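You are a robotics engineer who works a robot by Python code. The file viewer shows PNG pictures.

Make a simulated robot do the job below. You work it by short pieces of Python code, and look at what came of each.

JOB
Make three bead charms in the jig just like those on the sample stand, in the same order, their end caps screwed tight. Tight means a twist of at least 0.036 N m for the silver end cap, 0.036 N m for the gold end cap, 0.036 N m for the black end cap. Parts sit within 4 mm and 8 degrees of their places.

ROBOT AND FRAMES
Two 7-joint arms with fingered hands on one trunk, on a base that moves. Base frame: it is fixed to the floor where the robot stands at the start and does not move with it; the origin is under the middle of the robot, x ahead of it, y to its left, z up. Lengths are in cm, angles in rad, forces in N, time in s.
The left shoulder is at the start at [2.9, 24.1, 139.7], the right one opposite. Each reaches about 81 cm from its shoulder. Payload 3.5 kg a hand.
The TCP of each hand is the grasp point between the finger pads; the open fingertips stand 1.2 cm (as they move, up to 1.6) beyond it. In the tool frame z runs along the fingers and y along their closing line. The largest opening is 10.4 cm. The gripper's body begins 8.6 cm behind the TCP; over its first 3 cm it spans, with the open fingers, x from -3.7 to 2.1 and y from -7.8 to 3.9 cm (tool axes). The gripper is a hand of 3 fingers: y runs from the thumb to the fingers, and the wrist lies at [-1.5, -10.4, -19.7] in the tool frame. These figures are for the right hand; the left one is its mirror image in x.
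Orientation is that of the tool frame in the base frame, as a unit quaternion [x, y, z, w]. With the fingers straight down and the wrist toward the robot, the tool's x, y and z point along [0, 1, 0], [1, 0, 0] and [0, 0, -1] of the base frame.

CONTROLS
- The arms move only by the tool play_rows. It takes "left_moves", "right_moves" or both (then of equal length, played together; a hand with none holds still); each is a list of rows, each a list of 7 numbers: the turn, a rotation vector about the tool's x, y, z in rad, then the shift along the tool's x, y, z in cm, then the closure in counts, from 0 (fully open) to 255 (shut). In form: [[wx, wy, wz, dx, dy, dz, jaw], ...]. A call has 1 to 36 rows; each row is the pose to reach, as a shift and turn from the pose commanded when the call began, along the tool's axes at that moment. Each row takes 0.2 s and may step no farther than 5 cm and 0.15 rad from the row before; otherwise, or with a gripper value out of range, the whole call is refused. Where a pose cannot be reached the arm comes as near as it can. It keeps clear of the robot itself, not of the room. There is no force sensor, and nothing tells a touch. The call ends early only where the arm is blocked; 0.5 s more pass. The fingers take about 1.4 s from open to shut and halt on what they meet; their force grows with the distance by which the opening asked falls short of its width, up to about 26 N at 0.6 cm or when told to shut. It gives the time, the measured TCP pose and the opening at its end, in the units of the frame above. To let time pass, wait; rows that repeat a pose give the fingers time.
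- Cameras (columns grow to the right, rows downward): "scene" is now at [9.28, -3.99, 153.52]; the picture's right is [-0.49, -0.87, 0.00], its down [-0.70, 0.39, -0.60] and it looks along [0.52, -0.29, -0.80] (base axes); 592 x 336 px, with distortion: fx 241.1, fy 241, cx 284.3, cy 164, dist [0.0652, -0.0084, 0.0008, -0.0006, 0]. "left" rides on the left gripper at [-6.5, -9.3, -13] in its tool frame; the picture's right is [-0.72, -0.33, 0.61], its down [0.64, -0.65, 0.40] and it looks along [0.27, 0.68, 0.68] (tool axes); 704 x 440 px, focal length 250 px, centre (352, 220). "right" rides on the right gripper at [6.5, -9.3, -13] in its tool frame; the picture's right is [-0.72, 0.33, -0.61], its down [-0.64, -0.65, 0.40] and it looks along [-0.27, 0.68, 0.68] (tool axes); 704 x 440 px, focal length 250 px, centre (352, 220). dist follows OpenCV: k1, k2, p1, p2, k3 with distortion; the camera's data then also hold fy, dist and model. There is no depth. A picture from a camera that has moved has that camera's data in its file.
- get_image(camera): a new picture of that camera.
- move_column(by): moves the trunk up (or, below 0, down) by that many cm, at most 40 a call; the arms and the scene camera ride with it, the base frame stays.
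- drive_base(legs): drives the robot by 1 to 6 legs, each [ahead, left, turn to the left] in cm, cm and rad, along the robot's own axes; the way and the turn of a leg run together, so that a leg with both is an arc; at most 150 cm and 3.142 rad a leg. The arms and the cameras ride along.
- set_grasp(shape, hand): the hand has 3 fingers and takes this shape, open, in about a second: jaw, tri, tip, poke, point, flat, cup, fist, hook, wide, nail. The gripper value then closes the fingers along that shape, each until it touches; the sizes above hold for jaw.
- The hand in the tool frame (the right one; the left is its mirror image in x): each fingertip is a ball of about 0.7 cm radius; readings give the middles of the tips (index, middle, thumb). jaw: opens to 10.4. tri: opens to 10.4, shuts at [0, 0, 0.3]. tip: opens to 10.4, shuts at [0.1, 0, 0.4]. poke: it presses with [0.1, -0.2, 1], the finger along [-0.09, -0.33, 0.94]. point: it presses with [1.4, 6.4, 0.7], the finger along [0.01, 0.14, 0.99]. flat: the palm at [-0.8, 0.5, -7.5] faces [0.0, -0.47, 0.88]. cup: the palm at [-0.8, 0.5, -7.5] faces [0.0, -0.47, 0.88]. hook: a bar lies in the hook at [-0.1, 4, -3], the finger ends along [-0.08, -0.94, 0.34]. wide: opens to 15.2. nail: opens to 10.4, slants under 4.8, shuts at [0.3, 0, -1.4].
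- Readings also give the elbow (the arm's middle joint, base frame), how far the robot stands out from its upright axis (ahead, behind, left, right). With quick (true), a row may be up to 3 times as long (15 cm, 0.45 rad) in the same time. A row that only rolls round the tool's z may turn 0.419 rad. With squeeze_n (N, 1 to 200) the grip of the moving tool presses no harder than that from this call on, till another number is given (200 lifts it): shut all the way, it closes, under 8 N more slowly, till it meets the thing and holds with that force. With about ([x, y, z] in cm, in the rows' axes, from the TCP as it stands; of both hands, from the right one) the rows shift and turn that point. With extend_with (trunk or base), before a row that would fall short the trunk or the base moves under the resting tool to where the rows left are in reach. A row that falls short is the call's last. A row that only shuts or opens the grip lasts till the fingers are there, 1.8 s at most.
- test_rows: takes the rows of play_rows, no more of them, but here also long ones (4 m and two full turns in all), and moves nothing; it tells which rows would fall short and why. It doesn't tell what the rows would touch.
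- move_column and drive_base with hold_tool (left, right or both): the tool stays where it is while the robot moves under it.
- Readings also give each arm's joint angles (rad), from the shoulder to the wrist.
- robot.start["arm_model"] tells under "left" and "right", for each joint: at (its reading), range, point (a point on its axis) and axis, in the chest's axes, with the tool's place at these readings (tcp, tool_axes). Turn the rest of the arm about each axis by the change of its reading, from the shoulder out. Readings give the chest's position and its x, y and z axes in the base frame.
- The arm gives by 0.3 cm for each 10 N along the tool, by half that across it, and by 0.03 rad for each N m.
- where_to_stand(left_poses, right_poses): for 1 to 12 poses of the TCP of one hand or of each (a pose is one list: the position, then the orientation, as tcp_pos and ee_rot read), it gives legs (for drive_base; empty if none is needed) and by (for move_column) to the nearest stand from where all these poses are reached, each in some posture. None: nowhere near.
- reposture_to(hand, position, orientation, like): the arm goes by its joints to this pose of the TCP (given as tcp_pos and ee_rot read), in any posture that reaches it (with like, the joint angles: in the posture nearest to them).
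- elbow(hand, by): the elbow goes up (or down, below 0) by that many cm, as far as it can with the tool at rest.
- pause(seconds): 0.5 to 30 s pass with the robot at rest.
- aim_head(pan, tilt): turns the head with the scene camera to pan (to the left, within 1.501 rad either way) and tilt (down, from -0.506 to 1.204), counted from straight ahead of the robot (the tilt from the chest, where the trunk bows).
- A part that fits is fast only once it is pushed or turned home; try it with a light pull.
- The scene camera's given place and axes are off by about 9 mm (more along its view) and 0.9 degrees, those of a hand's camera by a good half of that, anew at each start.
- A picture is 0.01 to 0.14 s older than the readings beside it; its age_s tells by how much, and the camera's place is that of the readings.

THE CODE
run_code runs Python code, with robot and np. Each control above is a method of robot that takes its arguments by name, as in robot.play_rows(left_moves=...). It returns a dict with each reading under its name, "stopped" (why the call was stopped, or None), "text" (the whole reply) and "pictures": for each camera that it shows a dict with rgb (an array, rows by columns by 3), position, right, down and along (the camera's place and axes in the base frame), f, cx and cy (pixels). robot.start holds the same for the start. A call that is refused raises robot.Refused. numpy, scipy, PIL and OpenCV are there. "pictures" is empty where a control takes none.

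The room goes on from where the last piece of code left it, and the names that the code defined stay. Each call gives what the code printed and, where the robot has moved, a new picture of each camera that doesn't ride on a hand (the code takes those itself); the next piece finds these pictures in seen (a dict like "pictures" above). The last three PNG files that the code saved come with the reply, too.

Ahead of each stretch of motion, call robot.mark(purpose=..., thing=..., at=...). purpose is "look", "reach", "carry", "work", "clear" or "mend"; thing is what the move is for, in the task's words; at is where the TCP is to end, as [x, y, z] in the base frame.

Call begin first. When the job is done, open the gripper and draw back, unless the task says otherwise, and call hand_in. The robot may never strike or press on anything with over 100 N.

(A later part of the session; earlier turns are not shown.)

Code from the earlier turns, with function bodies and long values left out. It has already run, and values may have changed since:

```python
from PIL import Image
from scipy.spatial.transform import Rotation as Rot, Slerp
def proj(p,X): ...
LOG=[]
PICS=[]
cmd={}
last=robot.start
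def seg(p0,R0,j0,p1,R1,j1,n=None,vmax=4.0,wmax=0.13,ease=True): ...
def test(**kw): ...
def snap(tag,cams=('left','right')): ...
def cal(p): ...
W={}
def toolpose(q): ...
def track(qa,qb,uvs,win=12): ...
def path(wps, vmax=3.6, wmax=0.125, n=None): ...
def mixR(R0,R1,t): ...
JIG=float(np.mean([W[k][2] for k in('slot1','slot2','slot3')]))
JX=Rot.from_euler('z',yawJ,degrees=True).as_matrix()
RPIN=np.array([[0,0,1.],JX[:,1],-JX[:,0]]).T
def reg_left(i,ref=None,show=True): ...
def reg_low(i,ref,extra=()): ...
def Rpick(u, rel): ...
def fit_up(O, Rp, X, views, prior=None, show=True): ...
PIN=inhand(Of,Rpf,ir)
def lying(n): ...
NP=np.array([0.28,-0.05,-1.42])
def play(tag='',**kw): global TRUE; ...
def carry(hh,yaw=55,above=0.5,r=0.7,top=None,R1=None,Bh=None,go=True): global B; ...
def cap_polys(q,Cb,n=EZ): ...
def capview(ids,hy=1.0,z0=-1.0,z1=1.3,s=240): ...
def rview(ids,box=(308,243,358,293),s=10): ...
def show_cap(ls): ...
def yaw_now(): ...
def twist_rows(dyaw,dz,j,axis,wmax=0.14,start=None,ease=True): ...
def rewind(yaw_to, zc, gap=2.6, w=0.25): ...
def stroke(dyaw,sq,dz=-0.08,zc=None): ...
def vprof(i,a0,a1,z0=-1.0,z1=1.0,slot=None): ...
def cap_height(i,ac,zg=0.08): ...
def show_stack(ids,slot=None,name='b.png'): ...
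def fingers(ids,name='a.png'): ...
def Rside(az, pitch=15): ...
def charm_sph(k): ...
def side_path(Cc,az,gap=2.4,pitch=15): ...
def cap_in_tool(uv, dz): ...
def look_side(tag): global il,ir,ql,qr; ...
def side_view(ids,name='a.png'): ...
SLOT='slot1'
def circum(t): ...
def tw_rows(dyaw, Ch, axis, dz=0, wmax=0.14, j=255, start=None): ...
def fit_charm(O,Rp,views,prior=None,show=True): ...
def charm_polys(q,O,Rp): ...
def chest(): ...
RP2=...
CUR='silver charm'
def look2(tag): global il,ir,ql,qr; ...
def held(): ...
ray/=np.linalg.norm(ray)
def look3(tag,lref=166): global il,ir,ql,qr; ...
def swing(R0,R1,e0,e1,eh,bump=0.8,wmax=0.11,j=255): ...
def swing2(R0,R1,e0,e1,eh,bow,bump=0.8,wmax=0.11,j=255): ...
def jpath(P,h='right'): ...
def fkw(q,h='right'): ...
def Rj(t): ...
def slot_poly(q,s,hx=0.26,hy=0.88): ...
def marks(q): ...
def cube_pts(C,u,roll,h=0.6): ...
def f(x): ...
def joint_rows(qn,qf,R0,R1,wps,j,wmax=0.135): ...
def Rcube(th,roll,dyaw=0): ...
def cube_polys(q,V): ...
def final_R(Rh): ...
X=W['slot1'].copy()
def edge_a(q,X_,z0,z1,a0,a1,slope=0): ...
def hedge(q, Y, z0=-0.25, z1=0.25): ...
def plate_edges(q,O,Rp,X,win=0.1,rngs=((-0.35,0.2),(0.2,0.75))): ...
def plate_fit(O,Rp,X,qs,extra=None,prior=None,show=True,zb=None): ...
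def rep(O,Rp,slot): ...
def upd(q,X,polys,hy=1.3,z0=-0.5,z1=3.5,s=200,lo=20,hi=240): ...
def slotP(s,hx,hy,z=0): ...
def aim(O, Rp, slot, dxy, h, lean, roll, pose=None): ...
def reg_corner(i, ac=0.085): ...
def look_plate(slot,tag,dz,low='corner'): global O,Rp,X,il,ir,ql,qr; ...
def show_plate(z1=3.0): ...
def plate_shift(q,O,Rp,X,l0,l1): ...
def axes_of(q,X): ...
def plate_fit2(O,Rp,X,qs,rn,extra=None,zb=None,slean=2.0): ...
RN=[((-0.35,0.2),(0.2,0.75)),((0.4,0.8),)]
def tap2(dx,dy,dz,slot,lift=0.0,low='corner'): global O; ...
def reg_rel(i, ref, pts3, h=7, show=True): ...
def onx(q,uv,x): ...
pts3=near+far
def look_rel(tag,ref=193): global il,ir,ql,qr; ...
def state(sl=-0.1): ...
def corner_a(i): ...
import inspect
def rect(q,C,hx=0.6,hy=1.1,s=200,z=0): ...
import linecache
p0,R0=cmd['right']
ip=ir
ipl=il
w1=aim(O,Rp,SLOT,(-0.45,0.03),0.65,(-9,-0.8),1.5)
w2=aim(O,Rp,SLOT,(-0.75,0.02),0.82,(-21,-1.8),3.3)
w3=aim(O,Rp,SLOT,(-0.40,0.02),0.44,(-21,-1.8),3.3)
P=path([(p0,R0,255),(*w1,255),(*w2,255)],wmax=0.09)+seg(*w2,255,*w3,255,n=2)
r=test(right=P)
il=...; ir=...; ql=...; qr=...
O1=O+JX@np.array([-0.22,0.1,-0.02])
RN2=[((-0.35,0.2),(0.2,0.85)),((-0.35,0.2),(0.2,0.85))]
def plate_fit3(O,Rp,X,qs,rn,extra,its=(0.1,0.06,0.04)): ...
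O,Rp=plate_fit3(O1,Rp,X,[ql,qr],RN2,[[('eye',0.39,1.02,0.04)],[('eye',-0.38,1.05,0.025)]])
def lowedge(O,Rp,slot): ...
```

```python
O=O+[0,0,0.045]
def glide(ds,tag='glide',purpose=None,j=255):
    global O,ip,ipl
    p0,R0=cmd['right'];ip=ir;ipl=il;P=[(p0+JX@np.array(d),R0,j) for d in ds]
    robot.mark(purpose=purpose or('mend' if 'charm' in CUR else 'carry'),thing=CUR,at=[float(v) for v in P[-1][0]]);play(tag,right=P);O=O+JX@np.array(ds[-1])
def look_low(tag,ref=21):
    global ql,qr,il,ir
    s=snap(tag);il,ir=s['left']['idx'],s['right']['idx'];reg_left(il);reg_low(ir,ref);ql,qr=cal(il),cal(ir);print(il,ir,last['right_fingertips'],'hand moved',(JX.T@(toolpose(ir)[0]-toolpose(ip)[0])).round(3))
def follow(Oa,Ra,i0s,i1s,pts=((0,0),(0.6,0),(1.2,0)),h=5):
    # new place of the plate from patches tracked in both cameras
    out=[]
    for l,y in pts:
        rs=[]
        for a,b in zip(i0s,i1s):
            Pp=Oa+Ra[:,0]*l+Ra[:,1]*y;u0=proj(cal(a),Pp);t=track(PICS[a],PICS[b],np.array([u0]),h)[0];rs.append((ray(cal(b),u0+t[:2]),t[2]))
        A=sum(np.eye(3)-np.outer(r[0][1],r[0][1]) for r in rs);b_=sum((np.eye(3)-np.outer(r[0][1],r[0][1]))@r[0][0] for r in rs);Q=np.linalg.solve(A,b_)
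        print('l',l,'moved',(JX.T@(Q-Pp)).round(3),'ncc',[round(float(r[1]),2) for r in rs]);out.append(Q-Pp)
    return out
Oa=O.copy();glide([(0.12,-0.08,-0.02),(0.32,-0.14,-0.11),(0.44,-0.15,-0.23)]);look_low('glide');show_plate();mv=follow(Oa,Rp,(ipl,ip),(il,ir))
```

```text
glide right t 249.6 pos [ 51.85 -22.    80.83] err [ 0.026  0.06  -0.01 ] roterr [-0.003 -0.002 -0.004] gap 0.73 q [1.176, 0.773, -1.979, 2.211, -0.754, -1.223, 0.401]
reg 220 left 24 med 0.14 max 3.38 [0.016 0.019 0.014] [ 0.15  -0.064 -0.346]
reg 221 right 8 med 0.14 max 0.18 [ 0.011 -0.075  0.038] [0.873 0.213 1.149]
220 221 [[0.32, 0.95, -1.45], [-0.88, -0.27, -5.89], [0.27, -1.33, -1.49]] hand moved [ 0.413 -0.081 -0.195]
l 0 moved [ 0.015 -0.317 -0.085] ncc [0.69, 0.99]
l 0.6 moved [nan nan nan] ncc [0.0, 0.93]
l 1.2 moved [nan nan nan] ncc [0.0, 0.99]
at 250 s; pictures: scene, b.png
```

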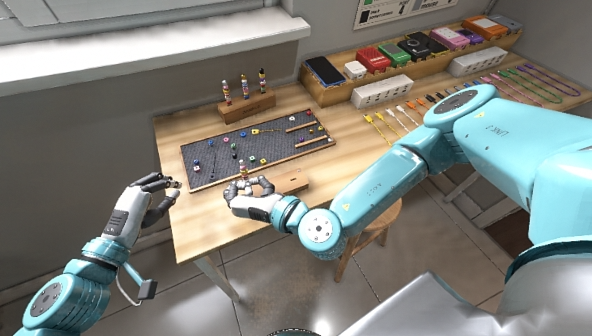

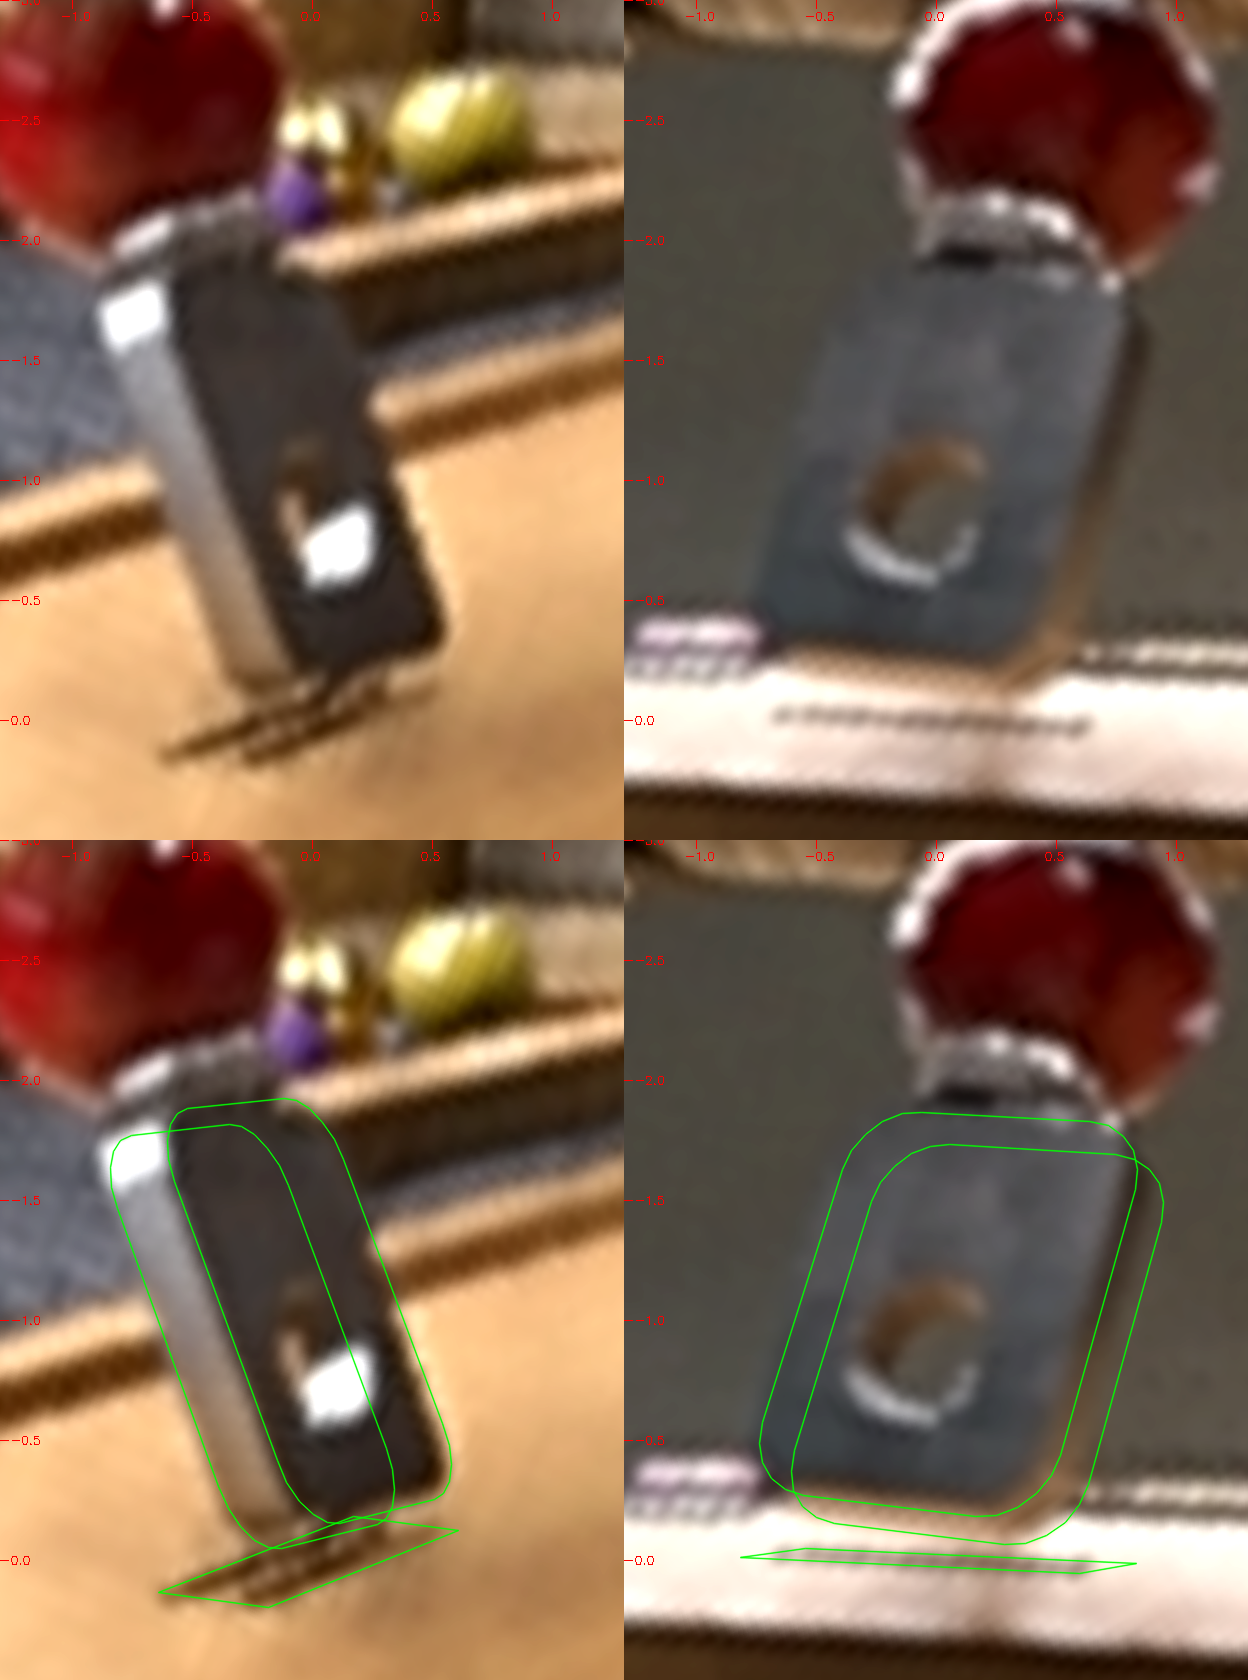

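```python
O=Oa+JX@np.array([0.42,-0.085,-0.19]);Oa=O.copy();glide([(0.16,-0.04,-0.19),(0.31,-0.06,-0.37),(0.42,-0.06,-0.52)]);look_low('glide');show_plate()
print('in hand px: eye, red, thumb, index',track(PICS[ip],PICS[ir],np.array([proj(cal(ip),Oa),proj(cal(ip),Oa+Rp[:,0]*1.4),[348,275],[361,243]]),6).round(2).tolist())
```

```text
glide right t 250.7 pos [ 52.12 -22.28  80.47] err [-0.116 -0.119  0.15 ] roterr [-0.003 -0.002 -0.004] gap 0.73 q [1.171, 0.773, -1.977, 2.189, -0.761, -1.208, 0.417]
reg 222 left 21 med 0.15 max 0.89 [ 0.007 -0.013 -0.012] [-0.463  0.041 -0.039]
reg 223 right 8 med 0.16 max 0.3 [-0.101 -0.076 -0.079] [-0.391 -1.944  1.081]
222 223 [[0.32, 0.95, -1.45], [-0.88, -0.27, -5.89], [0.27, -1.33, -1.49]] hand moved [ 0.363 -0.116 -0.473]
in hand px: eye, red, thumb, index [[nan, nan, 0.0], [1.56, -0.32, 0.92], [-0.22, -0.14, 0.95], [0.21, -0.13, 0.99]]
at 251 s; pictures: scene, b.png
```

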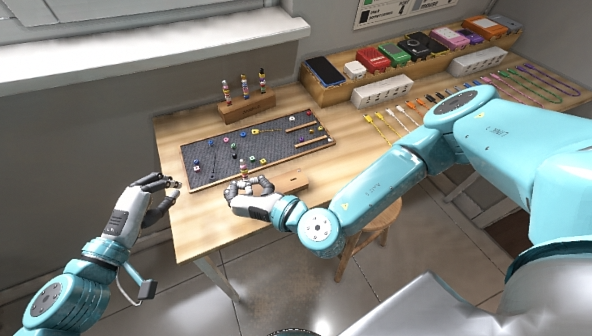

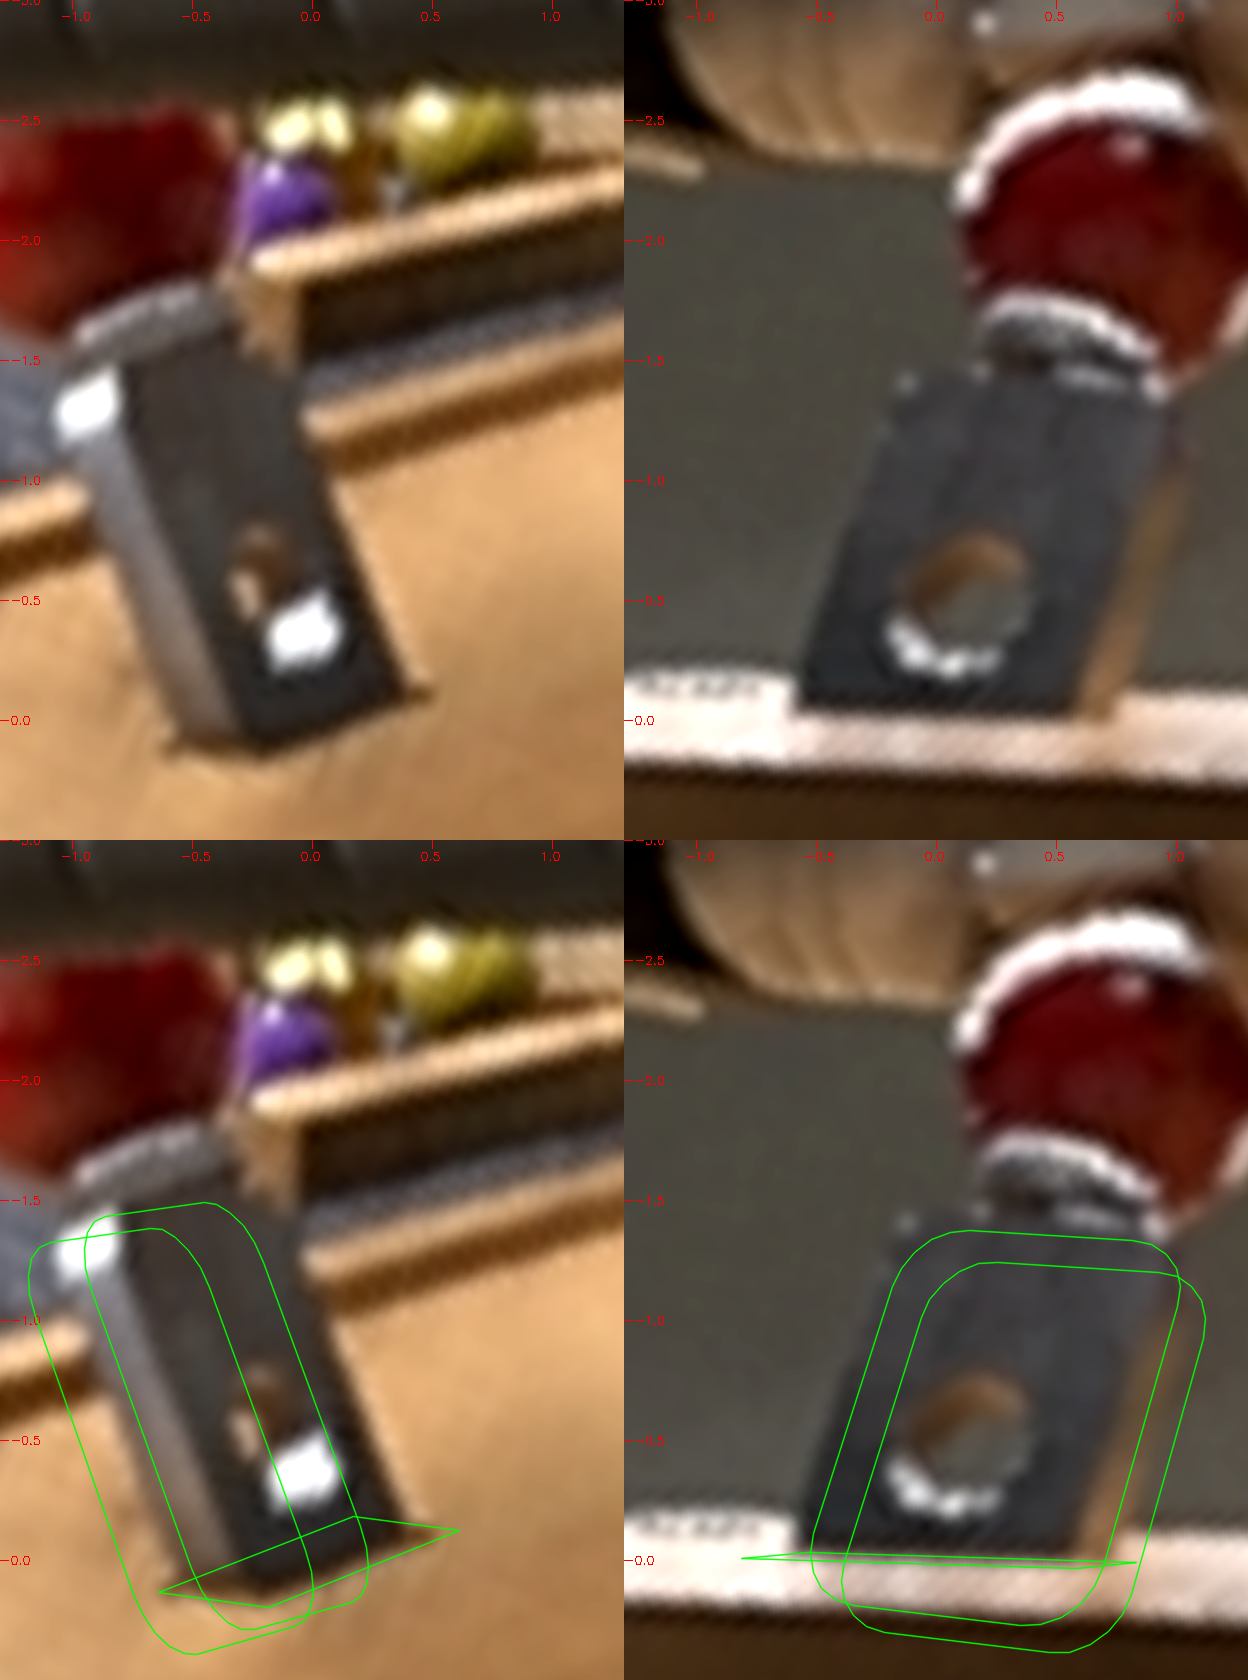

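```python
O1=Oa+JX@np.array([0.25,-0.11,-0.39])
O,Rp=plate_fit3(O1,Rot.from_rotvec(JX@[0,np.radians(2),0]).as_matrix()@Rp,X,[ql,qr],[((-0.1,0.3),(0.3,0.85))]*2,[[('eye',-0.13,0.5,0.05)],[('eye',0.11,0.48,0.025)]]);d=rep(O,Rp,SLOT);lowedge(O,Rp,SLOT);show_plate()
def upright_rows(O,Rp,frac=0.82,Dend=0.95,ly=None,end=1.5,pre=0.05):
    p0,R0=cmd['right'];b=O-0.7*Rp[:,0];t=JX.T@Rp[:,0];th0=np.degrees(np.arctan2(t[0],t[2]));ly=np.degrees(t[1]) if ly is None else ly;D0=JIG-b[2]
    g=p0+R0@np.array([0.3,-0.2,-1.3]);P=[]
    ths=[t_ for t_ in(th0-3,th0-8,15,10,6,3.5,2,end) if t_<=th0-3]
    ths=[t_ for k,t_ in enumerate(ths) if k==0 or t_<min(ths[:k])-0.4]
    for th in ths:
        r_=np.radians(th);D=0.08+np.cos(r_)*(0.355-0.31*np.cos(r_))/np.sin(r_)-0.155*np.sin(r_);D=min(max(D,D0)+pre,Dend if th==ths[-1] else Dend-0.15);f=(th0-th)/(th0-end)
        rv=JX@np.radians([ly*f,th-th0,0]);dR=Rot.from_rotvec(rv).as_matrix();dH=Rot.from_rotvec(rv*frac).as_matrix();gn=b+dR@(g-b)-[0,0,D-D0]
        P.append((gn+dH@(p0-g),dH@R0,255));print(round(th,1),round(D,2),P[-1][0].round(2))
    return P
P=upright_rows(O,Rp);test(right=P);print(P[-1][1])
```

```text
cost 2.2 sd [0.017 0.015 0.021] [0.682 2.069 2.712] res [ 0.3 -0.1 -0.2  0.3 -0.3 -0.5  0.3  0.  -0.4 -0.5  1.1 -0.1  0.3 -0.   0.1 -0.3  0.2  0.2 -0.3]
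plate end rel slot [-0.051  0.027 -0.203] lean x,y deg [27.7 -4.8] roll 1.4
far edge [ 0.085  0.03  -0.278] near edge [-0.187  0.024 -0.128]
26.0 0.25 [ 52.07 -22.11  80.42]
21.0 0.25 [ 51.78 -22.03  80.65]
15 0.3 [ 51.4  -21.93  80.85]
10 0.39 [ 51.07 -21.84  80.93]
6 0.56 [ 50.8  -21.76  80.87]
3.5 0.8 [ 50.63 -21.71  80.68]
2 0.8 [ 50.53 -21.68  80.72]
1.5 0.95 [ 50.49 -21.67  80.58]
every row is in reach
right fingertips at the last pose, as now bent (base frame): [[49.5, -20.4, 80.1], [44.8, -20.5, 80.7], [48.8, -22.6, 80.1]]
[[ 0.126  0.254  0.959]
 [-0.066  0.967 -0.247]
 [-0.99  -0.032  0.139]]
at 251 s; pictures: scene, b.png
```

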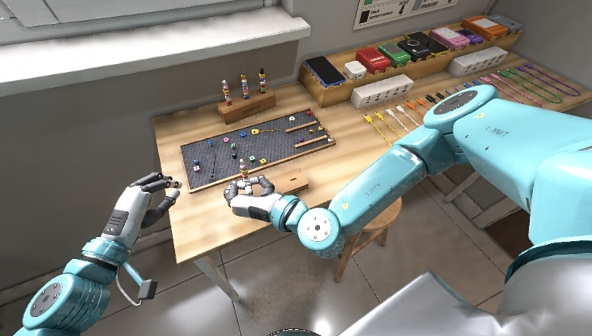

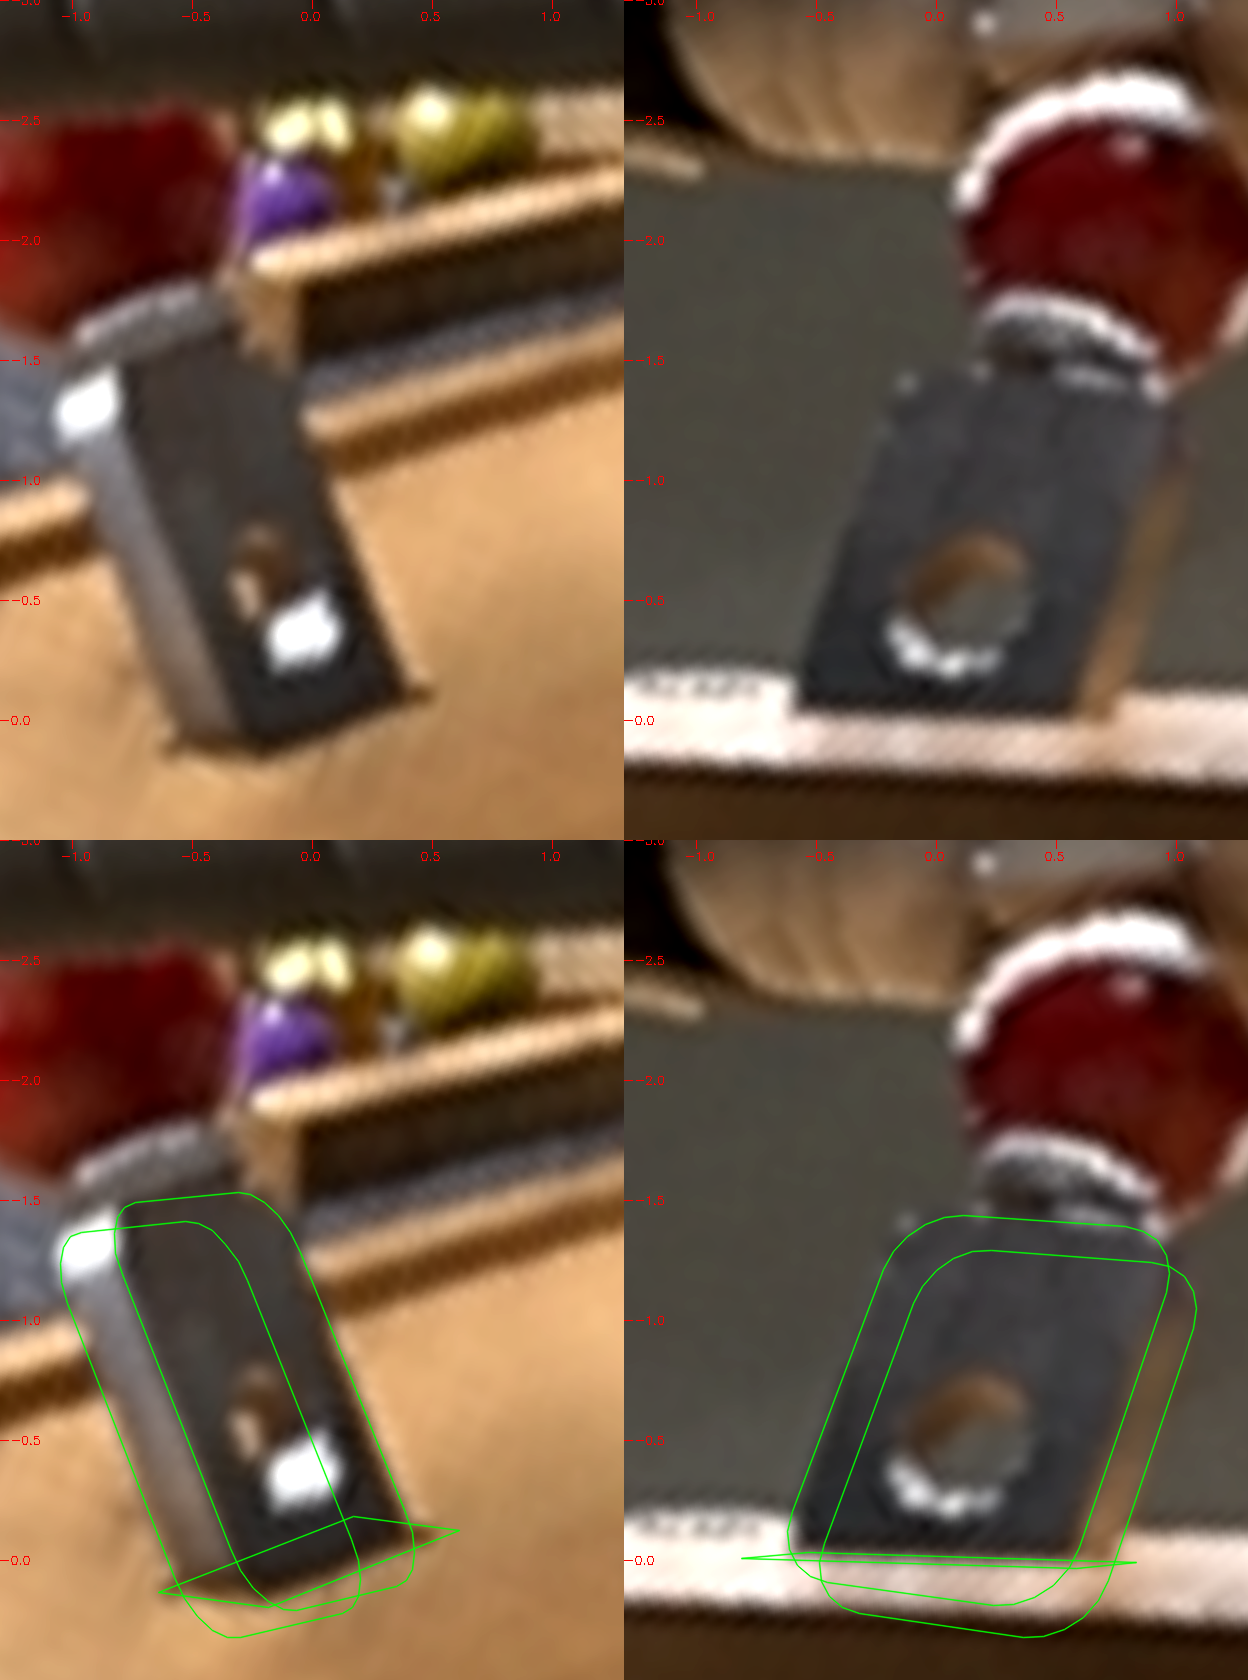

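```python
P=upright_rows(O,Rp,frac=0.74);PU=P[5:];P=P[:5];P[-1]=(P[-1][0]+[0,0,0.03],P[-1][1],255);ip=ir;ipl=il
robot.mark(purpose='mend',thing=CUR,at=[float(v) for v in P[-1][0]]);play('upright',right=P);look_rel('upright')
```

```text
26.0 0.25 [ 52.07 -22.11  80.42]
21.0 0.25 [ 51.78 -22.03  80.64]
15 0.3 [ 51.41 -21.93  80.82]
10 0.39 [ 51.08 -21.84  80.89]
6 0.56 [ 50.82 -21.76  80.82]
3.5 0.8 [ 50.65 -21.72  80.64]
2 0.8 [ 50.54 -21.69  80.67]
1.5 0.95 [ 50.51 -21.68  80.53]
upright right t 252.0 pos [ 50.78 -21.81  80.89] err [-0.036 -0.045  0.035] roterr [ 0.001 -0.    -0.005] gap 0.73 q [1.065, 0.691, -2.046, 2.047, -1.114, -1.368, 0.384]
reg 224 left 19 med 0.17 max 1.25 [0.009 0.013 0.007] [ 0.172 -0.023 -0.111]
reg 225 right 10 med 0.1 max 1.77 [-0.083 -0.066  0.062] [0.47  4.419 4.662]
224 225 [[0.32, 0.95, -1.45], [-0.88, -0.27, -5.89], [0.25, -1.33, -1.46]] hand moved [-1.231  0.297  0.512]
at 252 s; pictures: scene, b.png, a.png
```

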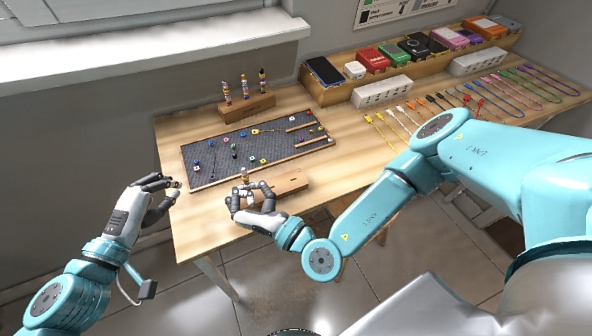

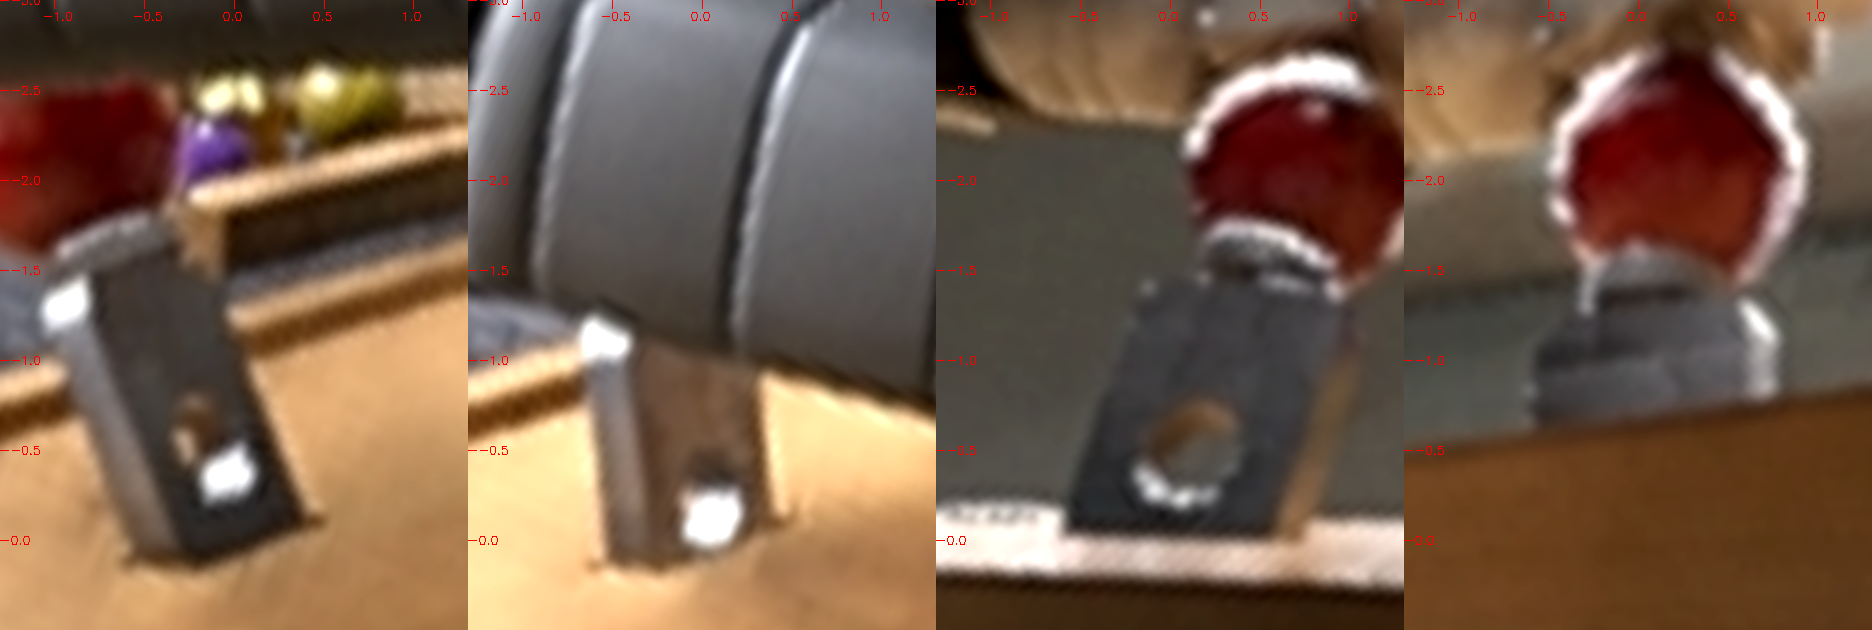

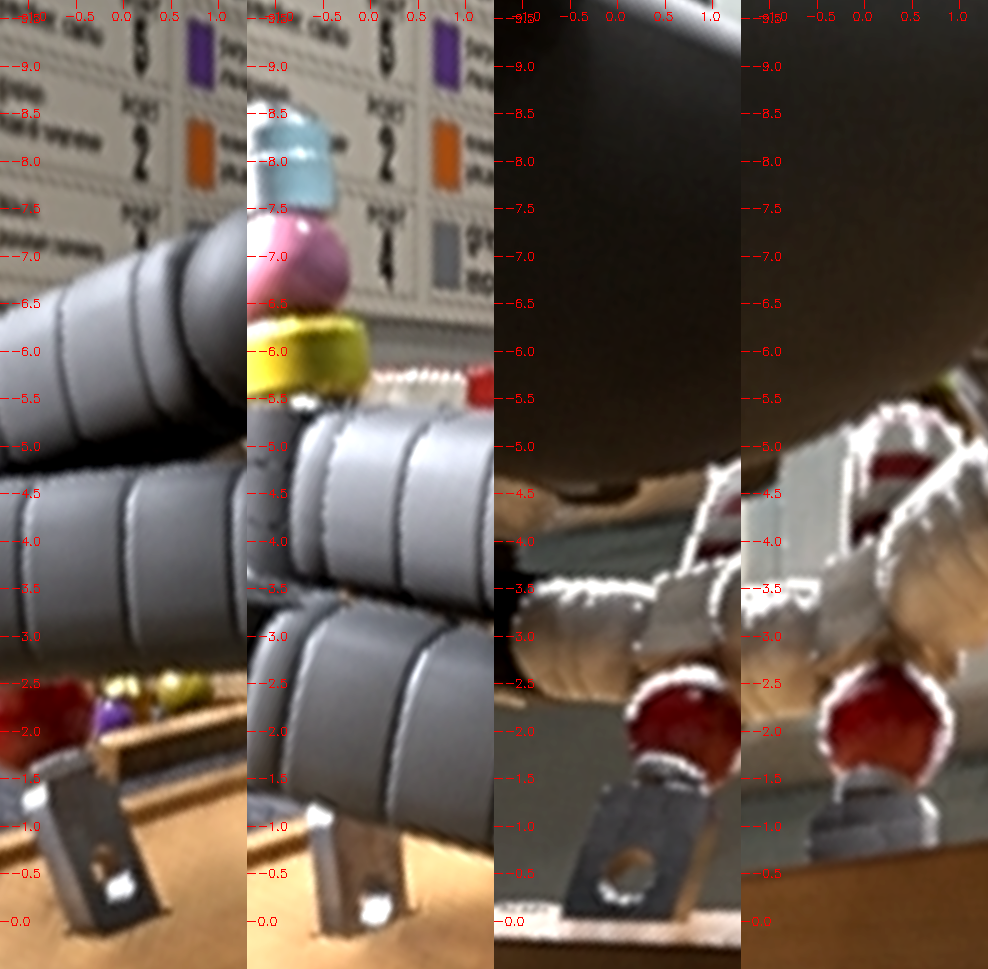

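```python
ip=ir;ipl=il;Rn=PU[0][1];p0,R0=cmd['right']
P=[(p0+JX@np.array(d),mixR(R0,Rn,f),255) for d,f in(((-0.2,0.03,-0.06),0.5),((-0.37,0.06,-0.2),1),((-0.45,0.08,-0.42),1),((-0.47,0.08,-0.66),1))]
robot.mark(purpose='mend',thing=CUR,at=[float(v) for v in P[-1][0]]);play('sink',right=P);look_rel('sink')
```

```text
sink right t 253.2 pos [ 50.4  -21.67  80.33] err [ 0.043 -0.032  0.135] roterr [-0.002 -0.007 -0.   ] gap 0.73 q [1.052, 0.661, -2.075, 2.002, -1.159, -1.407, 0.393]
reg 226 left 19 med 0.21 max 1.9 [-0.    -0.011  0.019] [-0.187  0.078 -0.358]
reg 227 right 8 med 0.06 max 1.16 [-0.12  -0.042  0.204] [1.439 3.572 2.769]
226 227 [[0.32, 0.95, -1.45], [-0.88, -0.27, -5.89], [0.25, -1.33, -1.46]] hand moved [-0.465  0.25  -0.517]
at 253 s; pictures: scene, b.png, a.png
```

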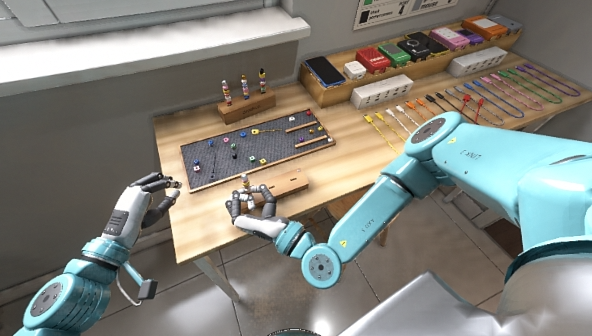

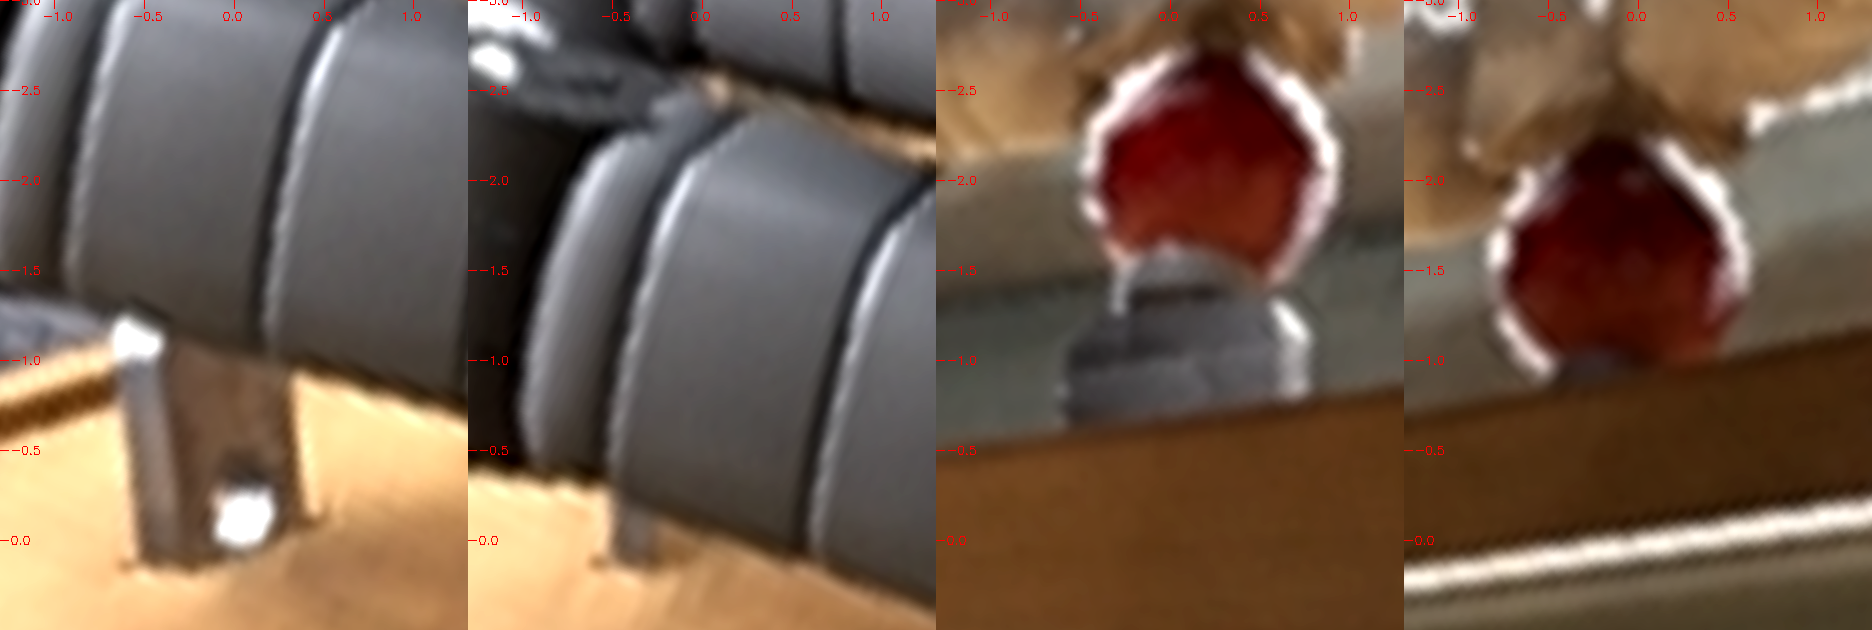

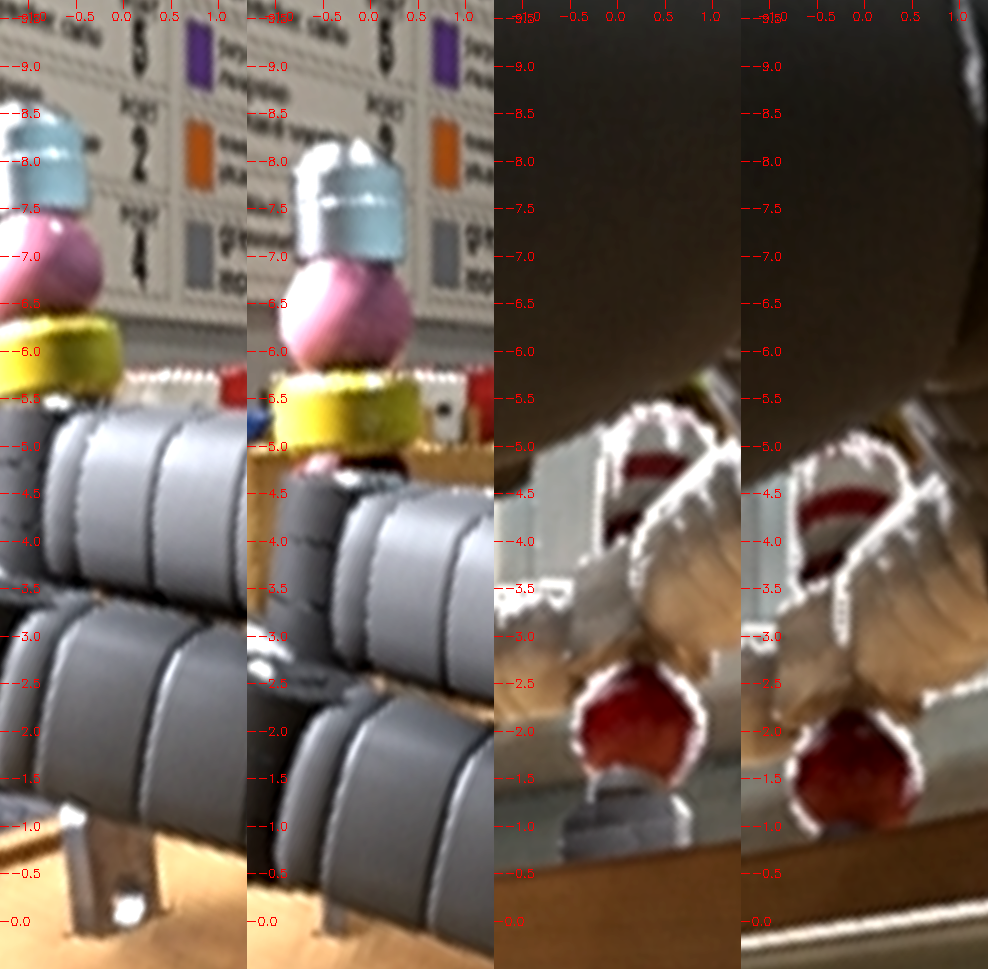

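```python
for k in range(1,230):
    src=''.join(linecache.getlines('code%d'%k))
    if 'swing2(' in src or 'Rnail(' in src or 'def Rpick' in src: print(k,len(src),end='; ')
print()
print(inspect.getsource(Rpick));print(NP,RP2,RPIN,PIN)
for k,t in enumerate(LOG[:45]):
    r=t[1]
    if 'right_joint angles' in r: print(k,t[0],round(r['t'],1),r['right_tcp_pos'],r['right_shape'],r['right_finger_gap'],r['right_fingertips'],np.round(r['right_joint angles'],2).tolist(),np.round(t[2]['right'][1][:,2],2))
```

```text
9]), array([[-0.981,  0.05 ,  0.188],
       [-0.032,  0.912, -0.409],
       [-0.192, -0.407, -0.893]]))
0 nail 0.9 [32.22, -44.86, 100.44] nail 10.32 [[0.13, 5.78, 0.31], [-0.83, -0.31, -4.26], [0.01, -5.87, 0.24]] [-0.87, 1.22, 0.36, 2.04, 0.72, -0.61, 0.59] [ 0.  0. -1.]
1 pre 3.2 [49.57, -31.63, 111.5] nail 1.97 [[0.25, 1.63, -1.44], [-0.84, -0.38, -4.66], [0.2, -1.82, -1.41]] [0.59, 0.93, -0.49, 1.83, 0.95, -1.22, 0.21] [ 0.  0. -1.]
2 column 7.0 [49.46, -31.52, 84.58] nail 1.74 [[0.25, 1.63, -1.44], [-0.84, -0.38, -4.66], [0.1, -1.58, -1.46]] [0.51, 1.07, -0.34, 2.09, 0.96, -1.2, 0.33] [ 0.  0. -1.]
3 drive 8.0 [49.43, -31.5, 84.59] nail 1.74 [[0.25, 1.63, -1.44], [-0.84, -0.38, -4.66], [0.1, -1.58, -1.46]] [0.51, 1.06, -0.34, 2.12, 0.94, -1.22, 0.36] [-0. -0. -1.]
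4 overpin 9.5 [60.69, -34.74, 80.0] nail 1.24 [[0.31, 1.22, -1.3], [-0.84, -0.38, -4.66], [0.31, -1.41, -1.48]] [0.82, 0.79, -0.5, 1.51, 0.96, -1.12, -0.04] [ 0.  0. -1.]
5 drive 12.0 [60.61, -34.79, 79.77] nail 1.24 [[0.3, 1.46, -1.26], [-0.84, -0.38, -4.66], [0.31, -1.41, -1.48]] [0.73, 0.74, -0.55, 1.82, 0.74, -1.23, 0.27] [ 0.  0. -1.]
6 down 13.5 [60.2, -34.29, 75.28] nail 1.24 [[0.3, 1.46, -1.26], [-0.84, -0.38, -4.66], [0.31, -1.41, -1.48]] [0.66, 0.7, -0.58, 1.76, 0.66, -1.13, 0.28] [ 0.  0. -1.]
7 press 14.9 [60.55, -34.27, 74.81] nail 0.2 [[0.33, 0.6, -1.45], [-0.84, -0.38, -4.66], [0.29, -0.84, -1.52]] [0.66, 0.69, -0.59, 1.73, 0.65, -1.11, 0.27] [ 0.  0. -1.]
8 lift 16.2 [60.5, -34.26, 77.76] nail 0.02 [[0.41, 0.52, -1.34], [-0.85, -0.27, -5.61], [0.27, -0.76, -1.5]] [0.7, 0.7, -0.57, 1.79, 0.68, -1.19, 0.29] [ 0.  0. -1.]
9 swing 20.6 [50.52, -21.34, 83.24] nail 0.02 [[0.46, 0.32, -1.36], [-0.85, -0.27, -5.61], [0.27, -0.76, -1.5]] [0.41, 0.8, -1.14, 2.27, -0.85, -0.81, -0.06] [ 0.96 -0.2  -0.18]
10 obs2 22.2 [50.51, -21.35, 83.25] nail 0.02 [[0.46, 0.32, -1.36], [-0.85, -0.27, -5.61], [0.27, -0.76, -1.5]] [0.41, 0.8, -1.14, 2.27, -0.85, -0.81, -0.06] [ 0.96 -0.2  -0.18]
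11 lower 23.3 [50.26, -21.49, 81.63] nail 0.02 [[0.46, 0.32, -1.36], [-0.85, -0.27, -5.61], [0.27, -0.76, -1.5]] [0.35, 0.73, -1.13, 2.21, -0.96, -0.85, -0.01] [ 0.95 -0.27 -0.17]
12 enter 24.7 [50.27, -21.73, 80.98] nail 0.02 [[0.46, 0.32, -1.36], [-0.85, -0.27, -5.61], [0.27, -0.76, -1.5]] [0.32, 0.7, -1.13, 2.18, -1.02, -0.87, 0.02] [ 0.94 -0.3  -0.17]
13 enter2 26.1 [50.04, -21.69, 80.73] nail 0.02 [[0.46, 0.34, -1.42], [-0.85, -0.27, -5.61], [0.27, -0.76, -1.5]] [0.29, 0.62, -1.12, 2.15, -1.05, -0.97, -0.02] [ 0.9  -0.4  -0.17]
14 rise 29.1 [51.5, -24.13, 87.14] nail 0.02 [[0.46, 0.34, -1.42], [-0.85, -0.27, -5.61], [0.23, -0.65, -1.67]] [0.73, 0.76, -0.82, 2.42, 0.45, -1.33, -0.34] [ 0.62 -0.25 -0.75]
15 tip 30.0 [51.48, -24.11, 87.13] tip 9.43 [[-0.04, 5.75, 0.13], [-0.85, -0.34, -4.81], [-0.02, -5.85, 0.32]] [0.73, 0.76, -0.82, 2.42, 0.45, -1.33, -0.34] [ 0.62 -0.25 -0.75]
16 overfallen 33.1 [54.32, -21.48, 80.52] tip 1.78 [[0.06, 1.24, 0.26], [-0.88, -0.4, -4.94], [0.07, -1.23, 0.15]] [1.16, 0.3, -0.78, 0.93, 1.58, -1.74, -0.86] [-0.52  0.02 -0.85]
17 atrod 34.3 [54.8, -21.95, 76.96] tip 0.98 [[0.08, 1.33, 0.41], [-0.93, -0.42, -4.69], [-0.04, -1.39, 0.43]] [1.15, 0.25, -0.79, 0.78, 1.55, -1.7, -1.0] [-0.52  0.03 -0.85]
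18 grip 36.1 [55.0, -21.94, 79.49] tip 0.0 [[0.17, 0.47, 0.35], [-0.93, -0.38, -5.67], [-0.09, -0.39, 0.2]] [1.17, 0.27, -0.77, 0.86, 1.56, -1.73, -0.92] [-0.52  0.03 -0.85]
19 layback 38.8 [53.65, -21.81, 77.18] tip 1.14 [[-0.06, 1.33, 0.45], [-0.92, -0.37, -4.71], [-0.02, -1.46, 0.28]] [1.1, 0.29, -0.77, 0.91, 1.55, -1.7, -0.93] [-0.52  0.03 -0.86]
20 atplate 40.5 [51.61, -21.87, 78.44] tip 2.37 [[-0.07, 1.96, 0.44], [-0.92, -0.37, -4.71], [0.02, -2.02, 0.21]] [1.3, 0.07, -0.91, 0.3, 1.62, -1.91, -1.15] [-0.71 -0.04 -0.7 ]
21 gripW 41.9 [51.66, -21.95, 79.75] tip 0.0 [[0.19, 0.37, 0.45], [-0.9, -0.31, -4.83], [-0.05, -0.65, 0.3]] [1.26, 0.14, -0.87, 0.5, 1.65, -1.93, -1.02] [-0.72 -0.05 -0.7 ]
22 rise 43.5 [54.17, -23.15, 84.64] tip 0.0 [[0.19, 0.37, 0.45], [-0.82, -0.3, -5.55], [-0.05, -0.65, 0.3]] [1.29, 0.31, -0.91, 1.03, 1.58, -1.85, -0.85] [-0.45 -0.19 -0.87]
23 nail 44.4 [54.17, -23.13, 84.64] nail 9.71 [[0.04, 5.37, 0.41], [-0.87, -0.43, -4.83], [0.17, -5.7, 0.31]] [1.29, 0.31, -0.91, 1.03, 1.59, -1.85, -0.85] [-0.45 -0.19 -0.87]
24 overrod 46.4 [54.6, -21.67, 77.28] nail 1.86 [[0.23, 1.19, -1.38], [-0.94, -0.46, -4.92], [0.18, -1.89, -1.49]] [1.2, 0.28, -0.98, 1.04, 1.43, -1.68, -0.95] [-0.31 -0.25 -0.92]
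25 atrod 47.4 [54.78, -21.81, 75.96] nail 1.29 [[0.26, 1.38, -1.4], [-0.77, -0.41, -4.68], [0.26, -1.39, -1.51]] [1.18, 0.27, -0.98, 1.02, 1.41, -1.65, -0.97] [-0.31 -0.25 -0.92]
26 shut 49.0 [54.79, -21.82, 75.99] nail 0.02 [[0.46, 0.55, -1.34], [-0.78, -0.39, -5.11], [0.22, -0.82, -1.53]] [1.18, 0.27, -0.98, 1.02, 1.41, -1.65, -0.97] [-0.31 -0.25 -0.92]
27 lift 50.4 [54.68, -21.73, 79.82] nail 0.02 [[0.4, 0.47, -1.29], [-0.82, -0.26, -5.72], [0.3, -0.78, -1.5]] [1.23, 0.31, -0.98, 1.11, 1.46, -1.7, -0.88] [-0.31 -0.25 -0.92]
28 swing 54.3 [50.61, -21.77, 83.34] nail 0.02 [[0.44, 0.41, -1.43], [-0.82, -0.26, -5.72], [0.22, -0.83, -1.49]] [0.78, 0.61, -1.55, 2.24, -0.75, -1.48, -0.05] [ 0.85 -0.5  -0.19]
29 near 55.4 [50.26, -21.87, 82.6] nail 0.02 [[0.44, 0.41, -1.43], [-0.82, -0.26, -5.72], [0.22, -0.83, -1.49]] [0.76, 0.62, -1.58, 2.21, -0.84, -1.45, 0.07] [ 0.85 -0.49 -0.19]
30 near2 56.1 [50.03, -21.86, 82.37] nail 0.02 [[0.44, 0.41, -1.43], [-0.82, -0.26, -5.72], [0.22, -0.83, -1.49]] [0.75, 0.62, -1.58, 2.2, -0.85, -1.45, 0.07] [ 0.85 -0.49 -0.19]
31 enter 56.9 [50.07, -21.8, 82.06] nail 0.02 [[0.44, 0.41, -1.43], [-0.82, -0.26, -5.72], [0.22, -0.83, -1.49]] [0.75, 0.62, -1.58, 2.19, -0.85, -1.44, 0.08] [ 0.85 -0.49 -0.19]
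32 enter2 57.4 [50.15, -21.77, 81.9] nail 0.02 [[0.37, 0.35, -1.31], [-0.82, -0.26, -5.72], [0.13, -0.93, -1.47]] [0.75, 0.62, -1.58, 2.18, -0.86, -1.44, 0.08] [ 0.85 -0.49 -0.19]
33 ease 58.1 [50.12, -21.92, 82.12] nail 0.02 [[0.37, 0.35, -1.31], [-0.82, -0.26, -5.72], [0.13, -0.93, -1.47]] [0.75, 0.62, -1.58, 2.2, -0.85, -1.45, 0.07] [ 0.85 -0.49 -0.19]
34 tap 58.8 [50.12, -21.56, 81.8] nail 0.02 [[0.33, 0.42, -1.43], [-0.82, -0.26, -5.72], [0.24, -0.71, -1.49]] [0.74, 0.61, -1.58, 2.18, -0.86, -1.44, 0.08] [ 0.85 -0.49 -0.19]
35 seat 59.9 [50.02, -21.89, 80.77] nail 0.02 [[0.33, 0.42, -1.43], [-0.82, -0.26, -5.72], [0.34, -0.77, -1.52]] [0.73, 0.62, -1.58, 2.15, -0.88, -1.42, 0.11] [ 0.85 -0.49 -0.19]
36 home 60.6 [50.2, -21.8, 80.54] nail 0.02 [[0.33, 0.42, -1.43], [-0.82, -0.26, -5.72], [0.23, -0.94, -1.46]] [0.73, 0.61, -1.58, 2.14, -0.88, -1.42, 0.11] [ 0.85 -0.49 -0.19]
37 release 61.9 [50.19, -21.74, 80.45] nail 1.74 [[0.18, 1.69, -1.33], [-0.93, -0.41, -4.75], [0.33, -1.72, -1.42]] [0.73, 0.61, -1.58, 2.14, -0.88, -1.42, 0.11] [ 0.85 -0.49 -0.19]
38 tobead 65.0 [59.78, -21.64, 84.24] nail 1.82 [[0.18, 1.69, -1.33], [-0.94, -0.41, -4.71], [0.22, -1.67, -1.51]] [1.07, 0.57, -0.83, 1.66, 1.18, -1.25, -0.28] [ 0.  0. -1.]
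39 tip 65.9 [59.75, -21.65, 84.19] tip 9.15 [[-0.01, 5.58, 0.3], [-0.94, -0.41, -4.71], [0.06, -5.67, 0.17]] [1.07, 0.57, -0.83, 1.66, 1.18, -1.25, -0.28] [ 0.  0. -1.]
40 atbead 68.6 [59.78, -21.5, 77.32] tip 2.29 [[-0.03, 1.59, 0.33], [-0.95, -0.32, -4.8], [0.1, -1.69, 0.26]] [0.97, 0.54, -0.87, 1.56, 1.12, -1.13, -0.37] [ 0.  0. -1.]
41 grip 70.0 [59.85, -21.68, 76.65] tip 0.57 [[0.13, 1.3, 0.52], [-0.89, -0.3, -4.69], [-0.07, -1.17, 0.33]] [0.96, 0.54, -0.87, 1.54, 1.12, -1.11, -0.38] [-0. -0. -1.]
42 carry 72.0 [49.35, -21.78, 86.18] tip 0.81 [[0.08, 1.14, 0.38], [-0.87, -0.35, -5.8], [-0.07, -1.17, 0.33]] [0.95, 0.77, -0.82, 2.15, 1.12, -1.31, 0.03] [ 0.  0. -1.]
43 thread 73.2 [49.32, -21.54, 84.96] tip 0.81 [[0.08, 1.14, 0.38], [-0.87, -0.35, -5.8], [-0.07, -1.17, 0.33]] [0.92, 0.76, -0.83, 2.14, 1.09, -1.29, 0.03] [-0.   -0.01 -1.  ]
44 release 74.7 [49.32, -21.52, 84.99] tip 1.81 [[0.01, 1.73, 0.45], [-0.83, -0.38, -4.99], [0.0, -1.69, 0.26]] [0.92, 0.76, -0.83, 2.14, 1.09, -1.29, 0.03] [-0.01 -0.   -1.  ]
at 253 s; pictures: none, as the robot has not moved
```

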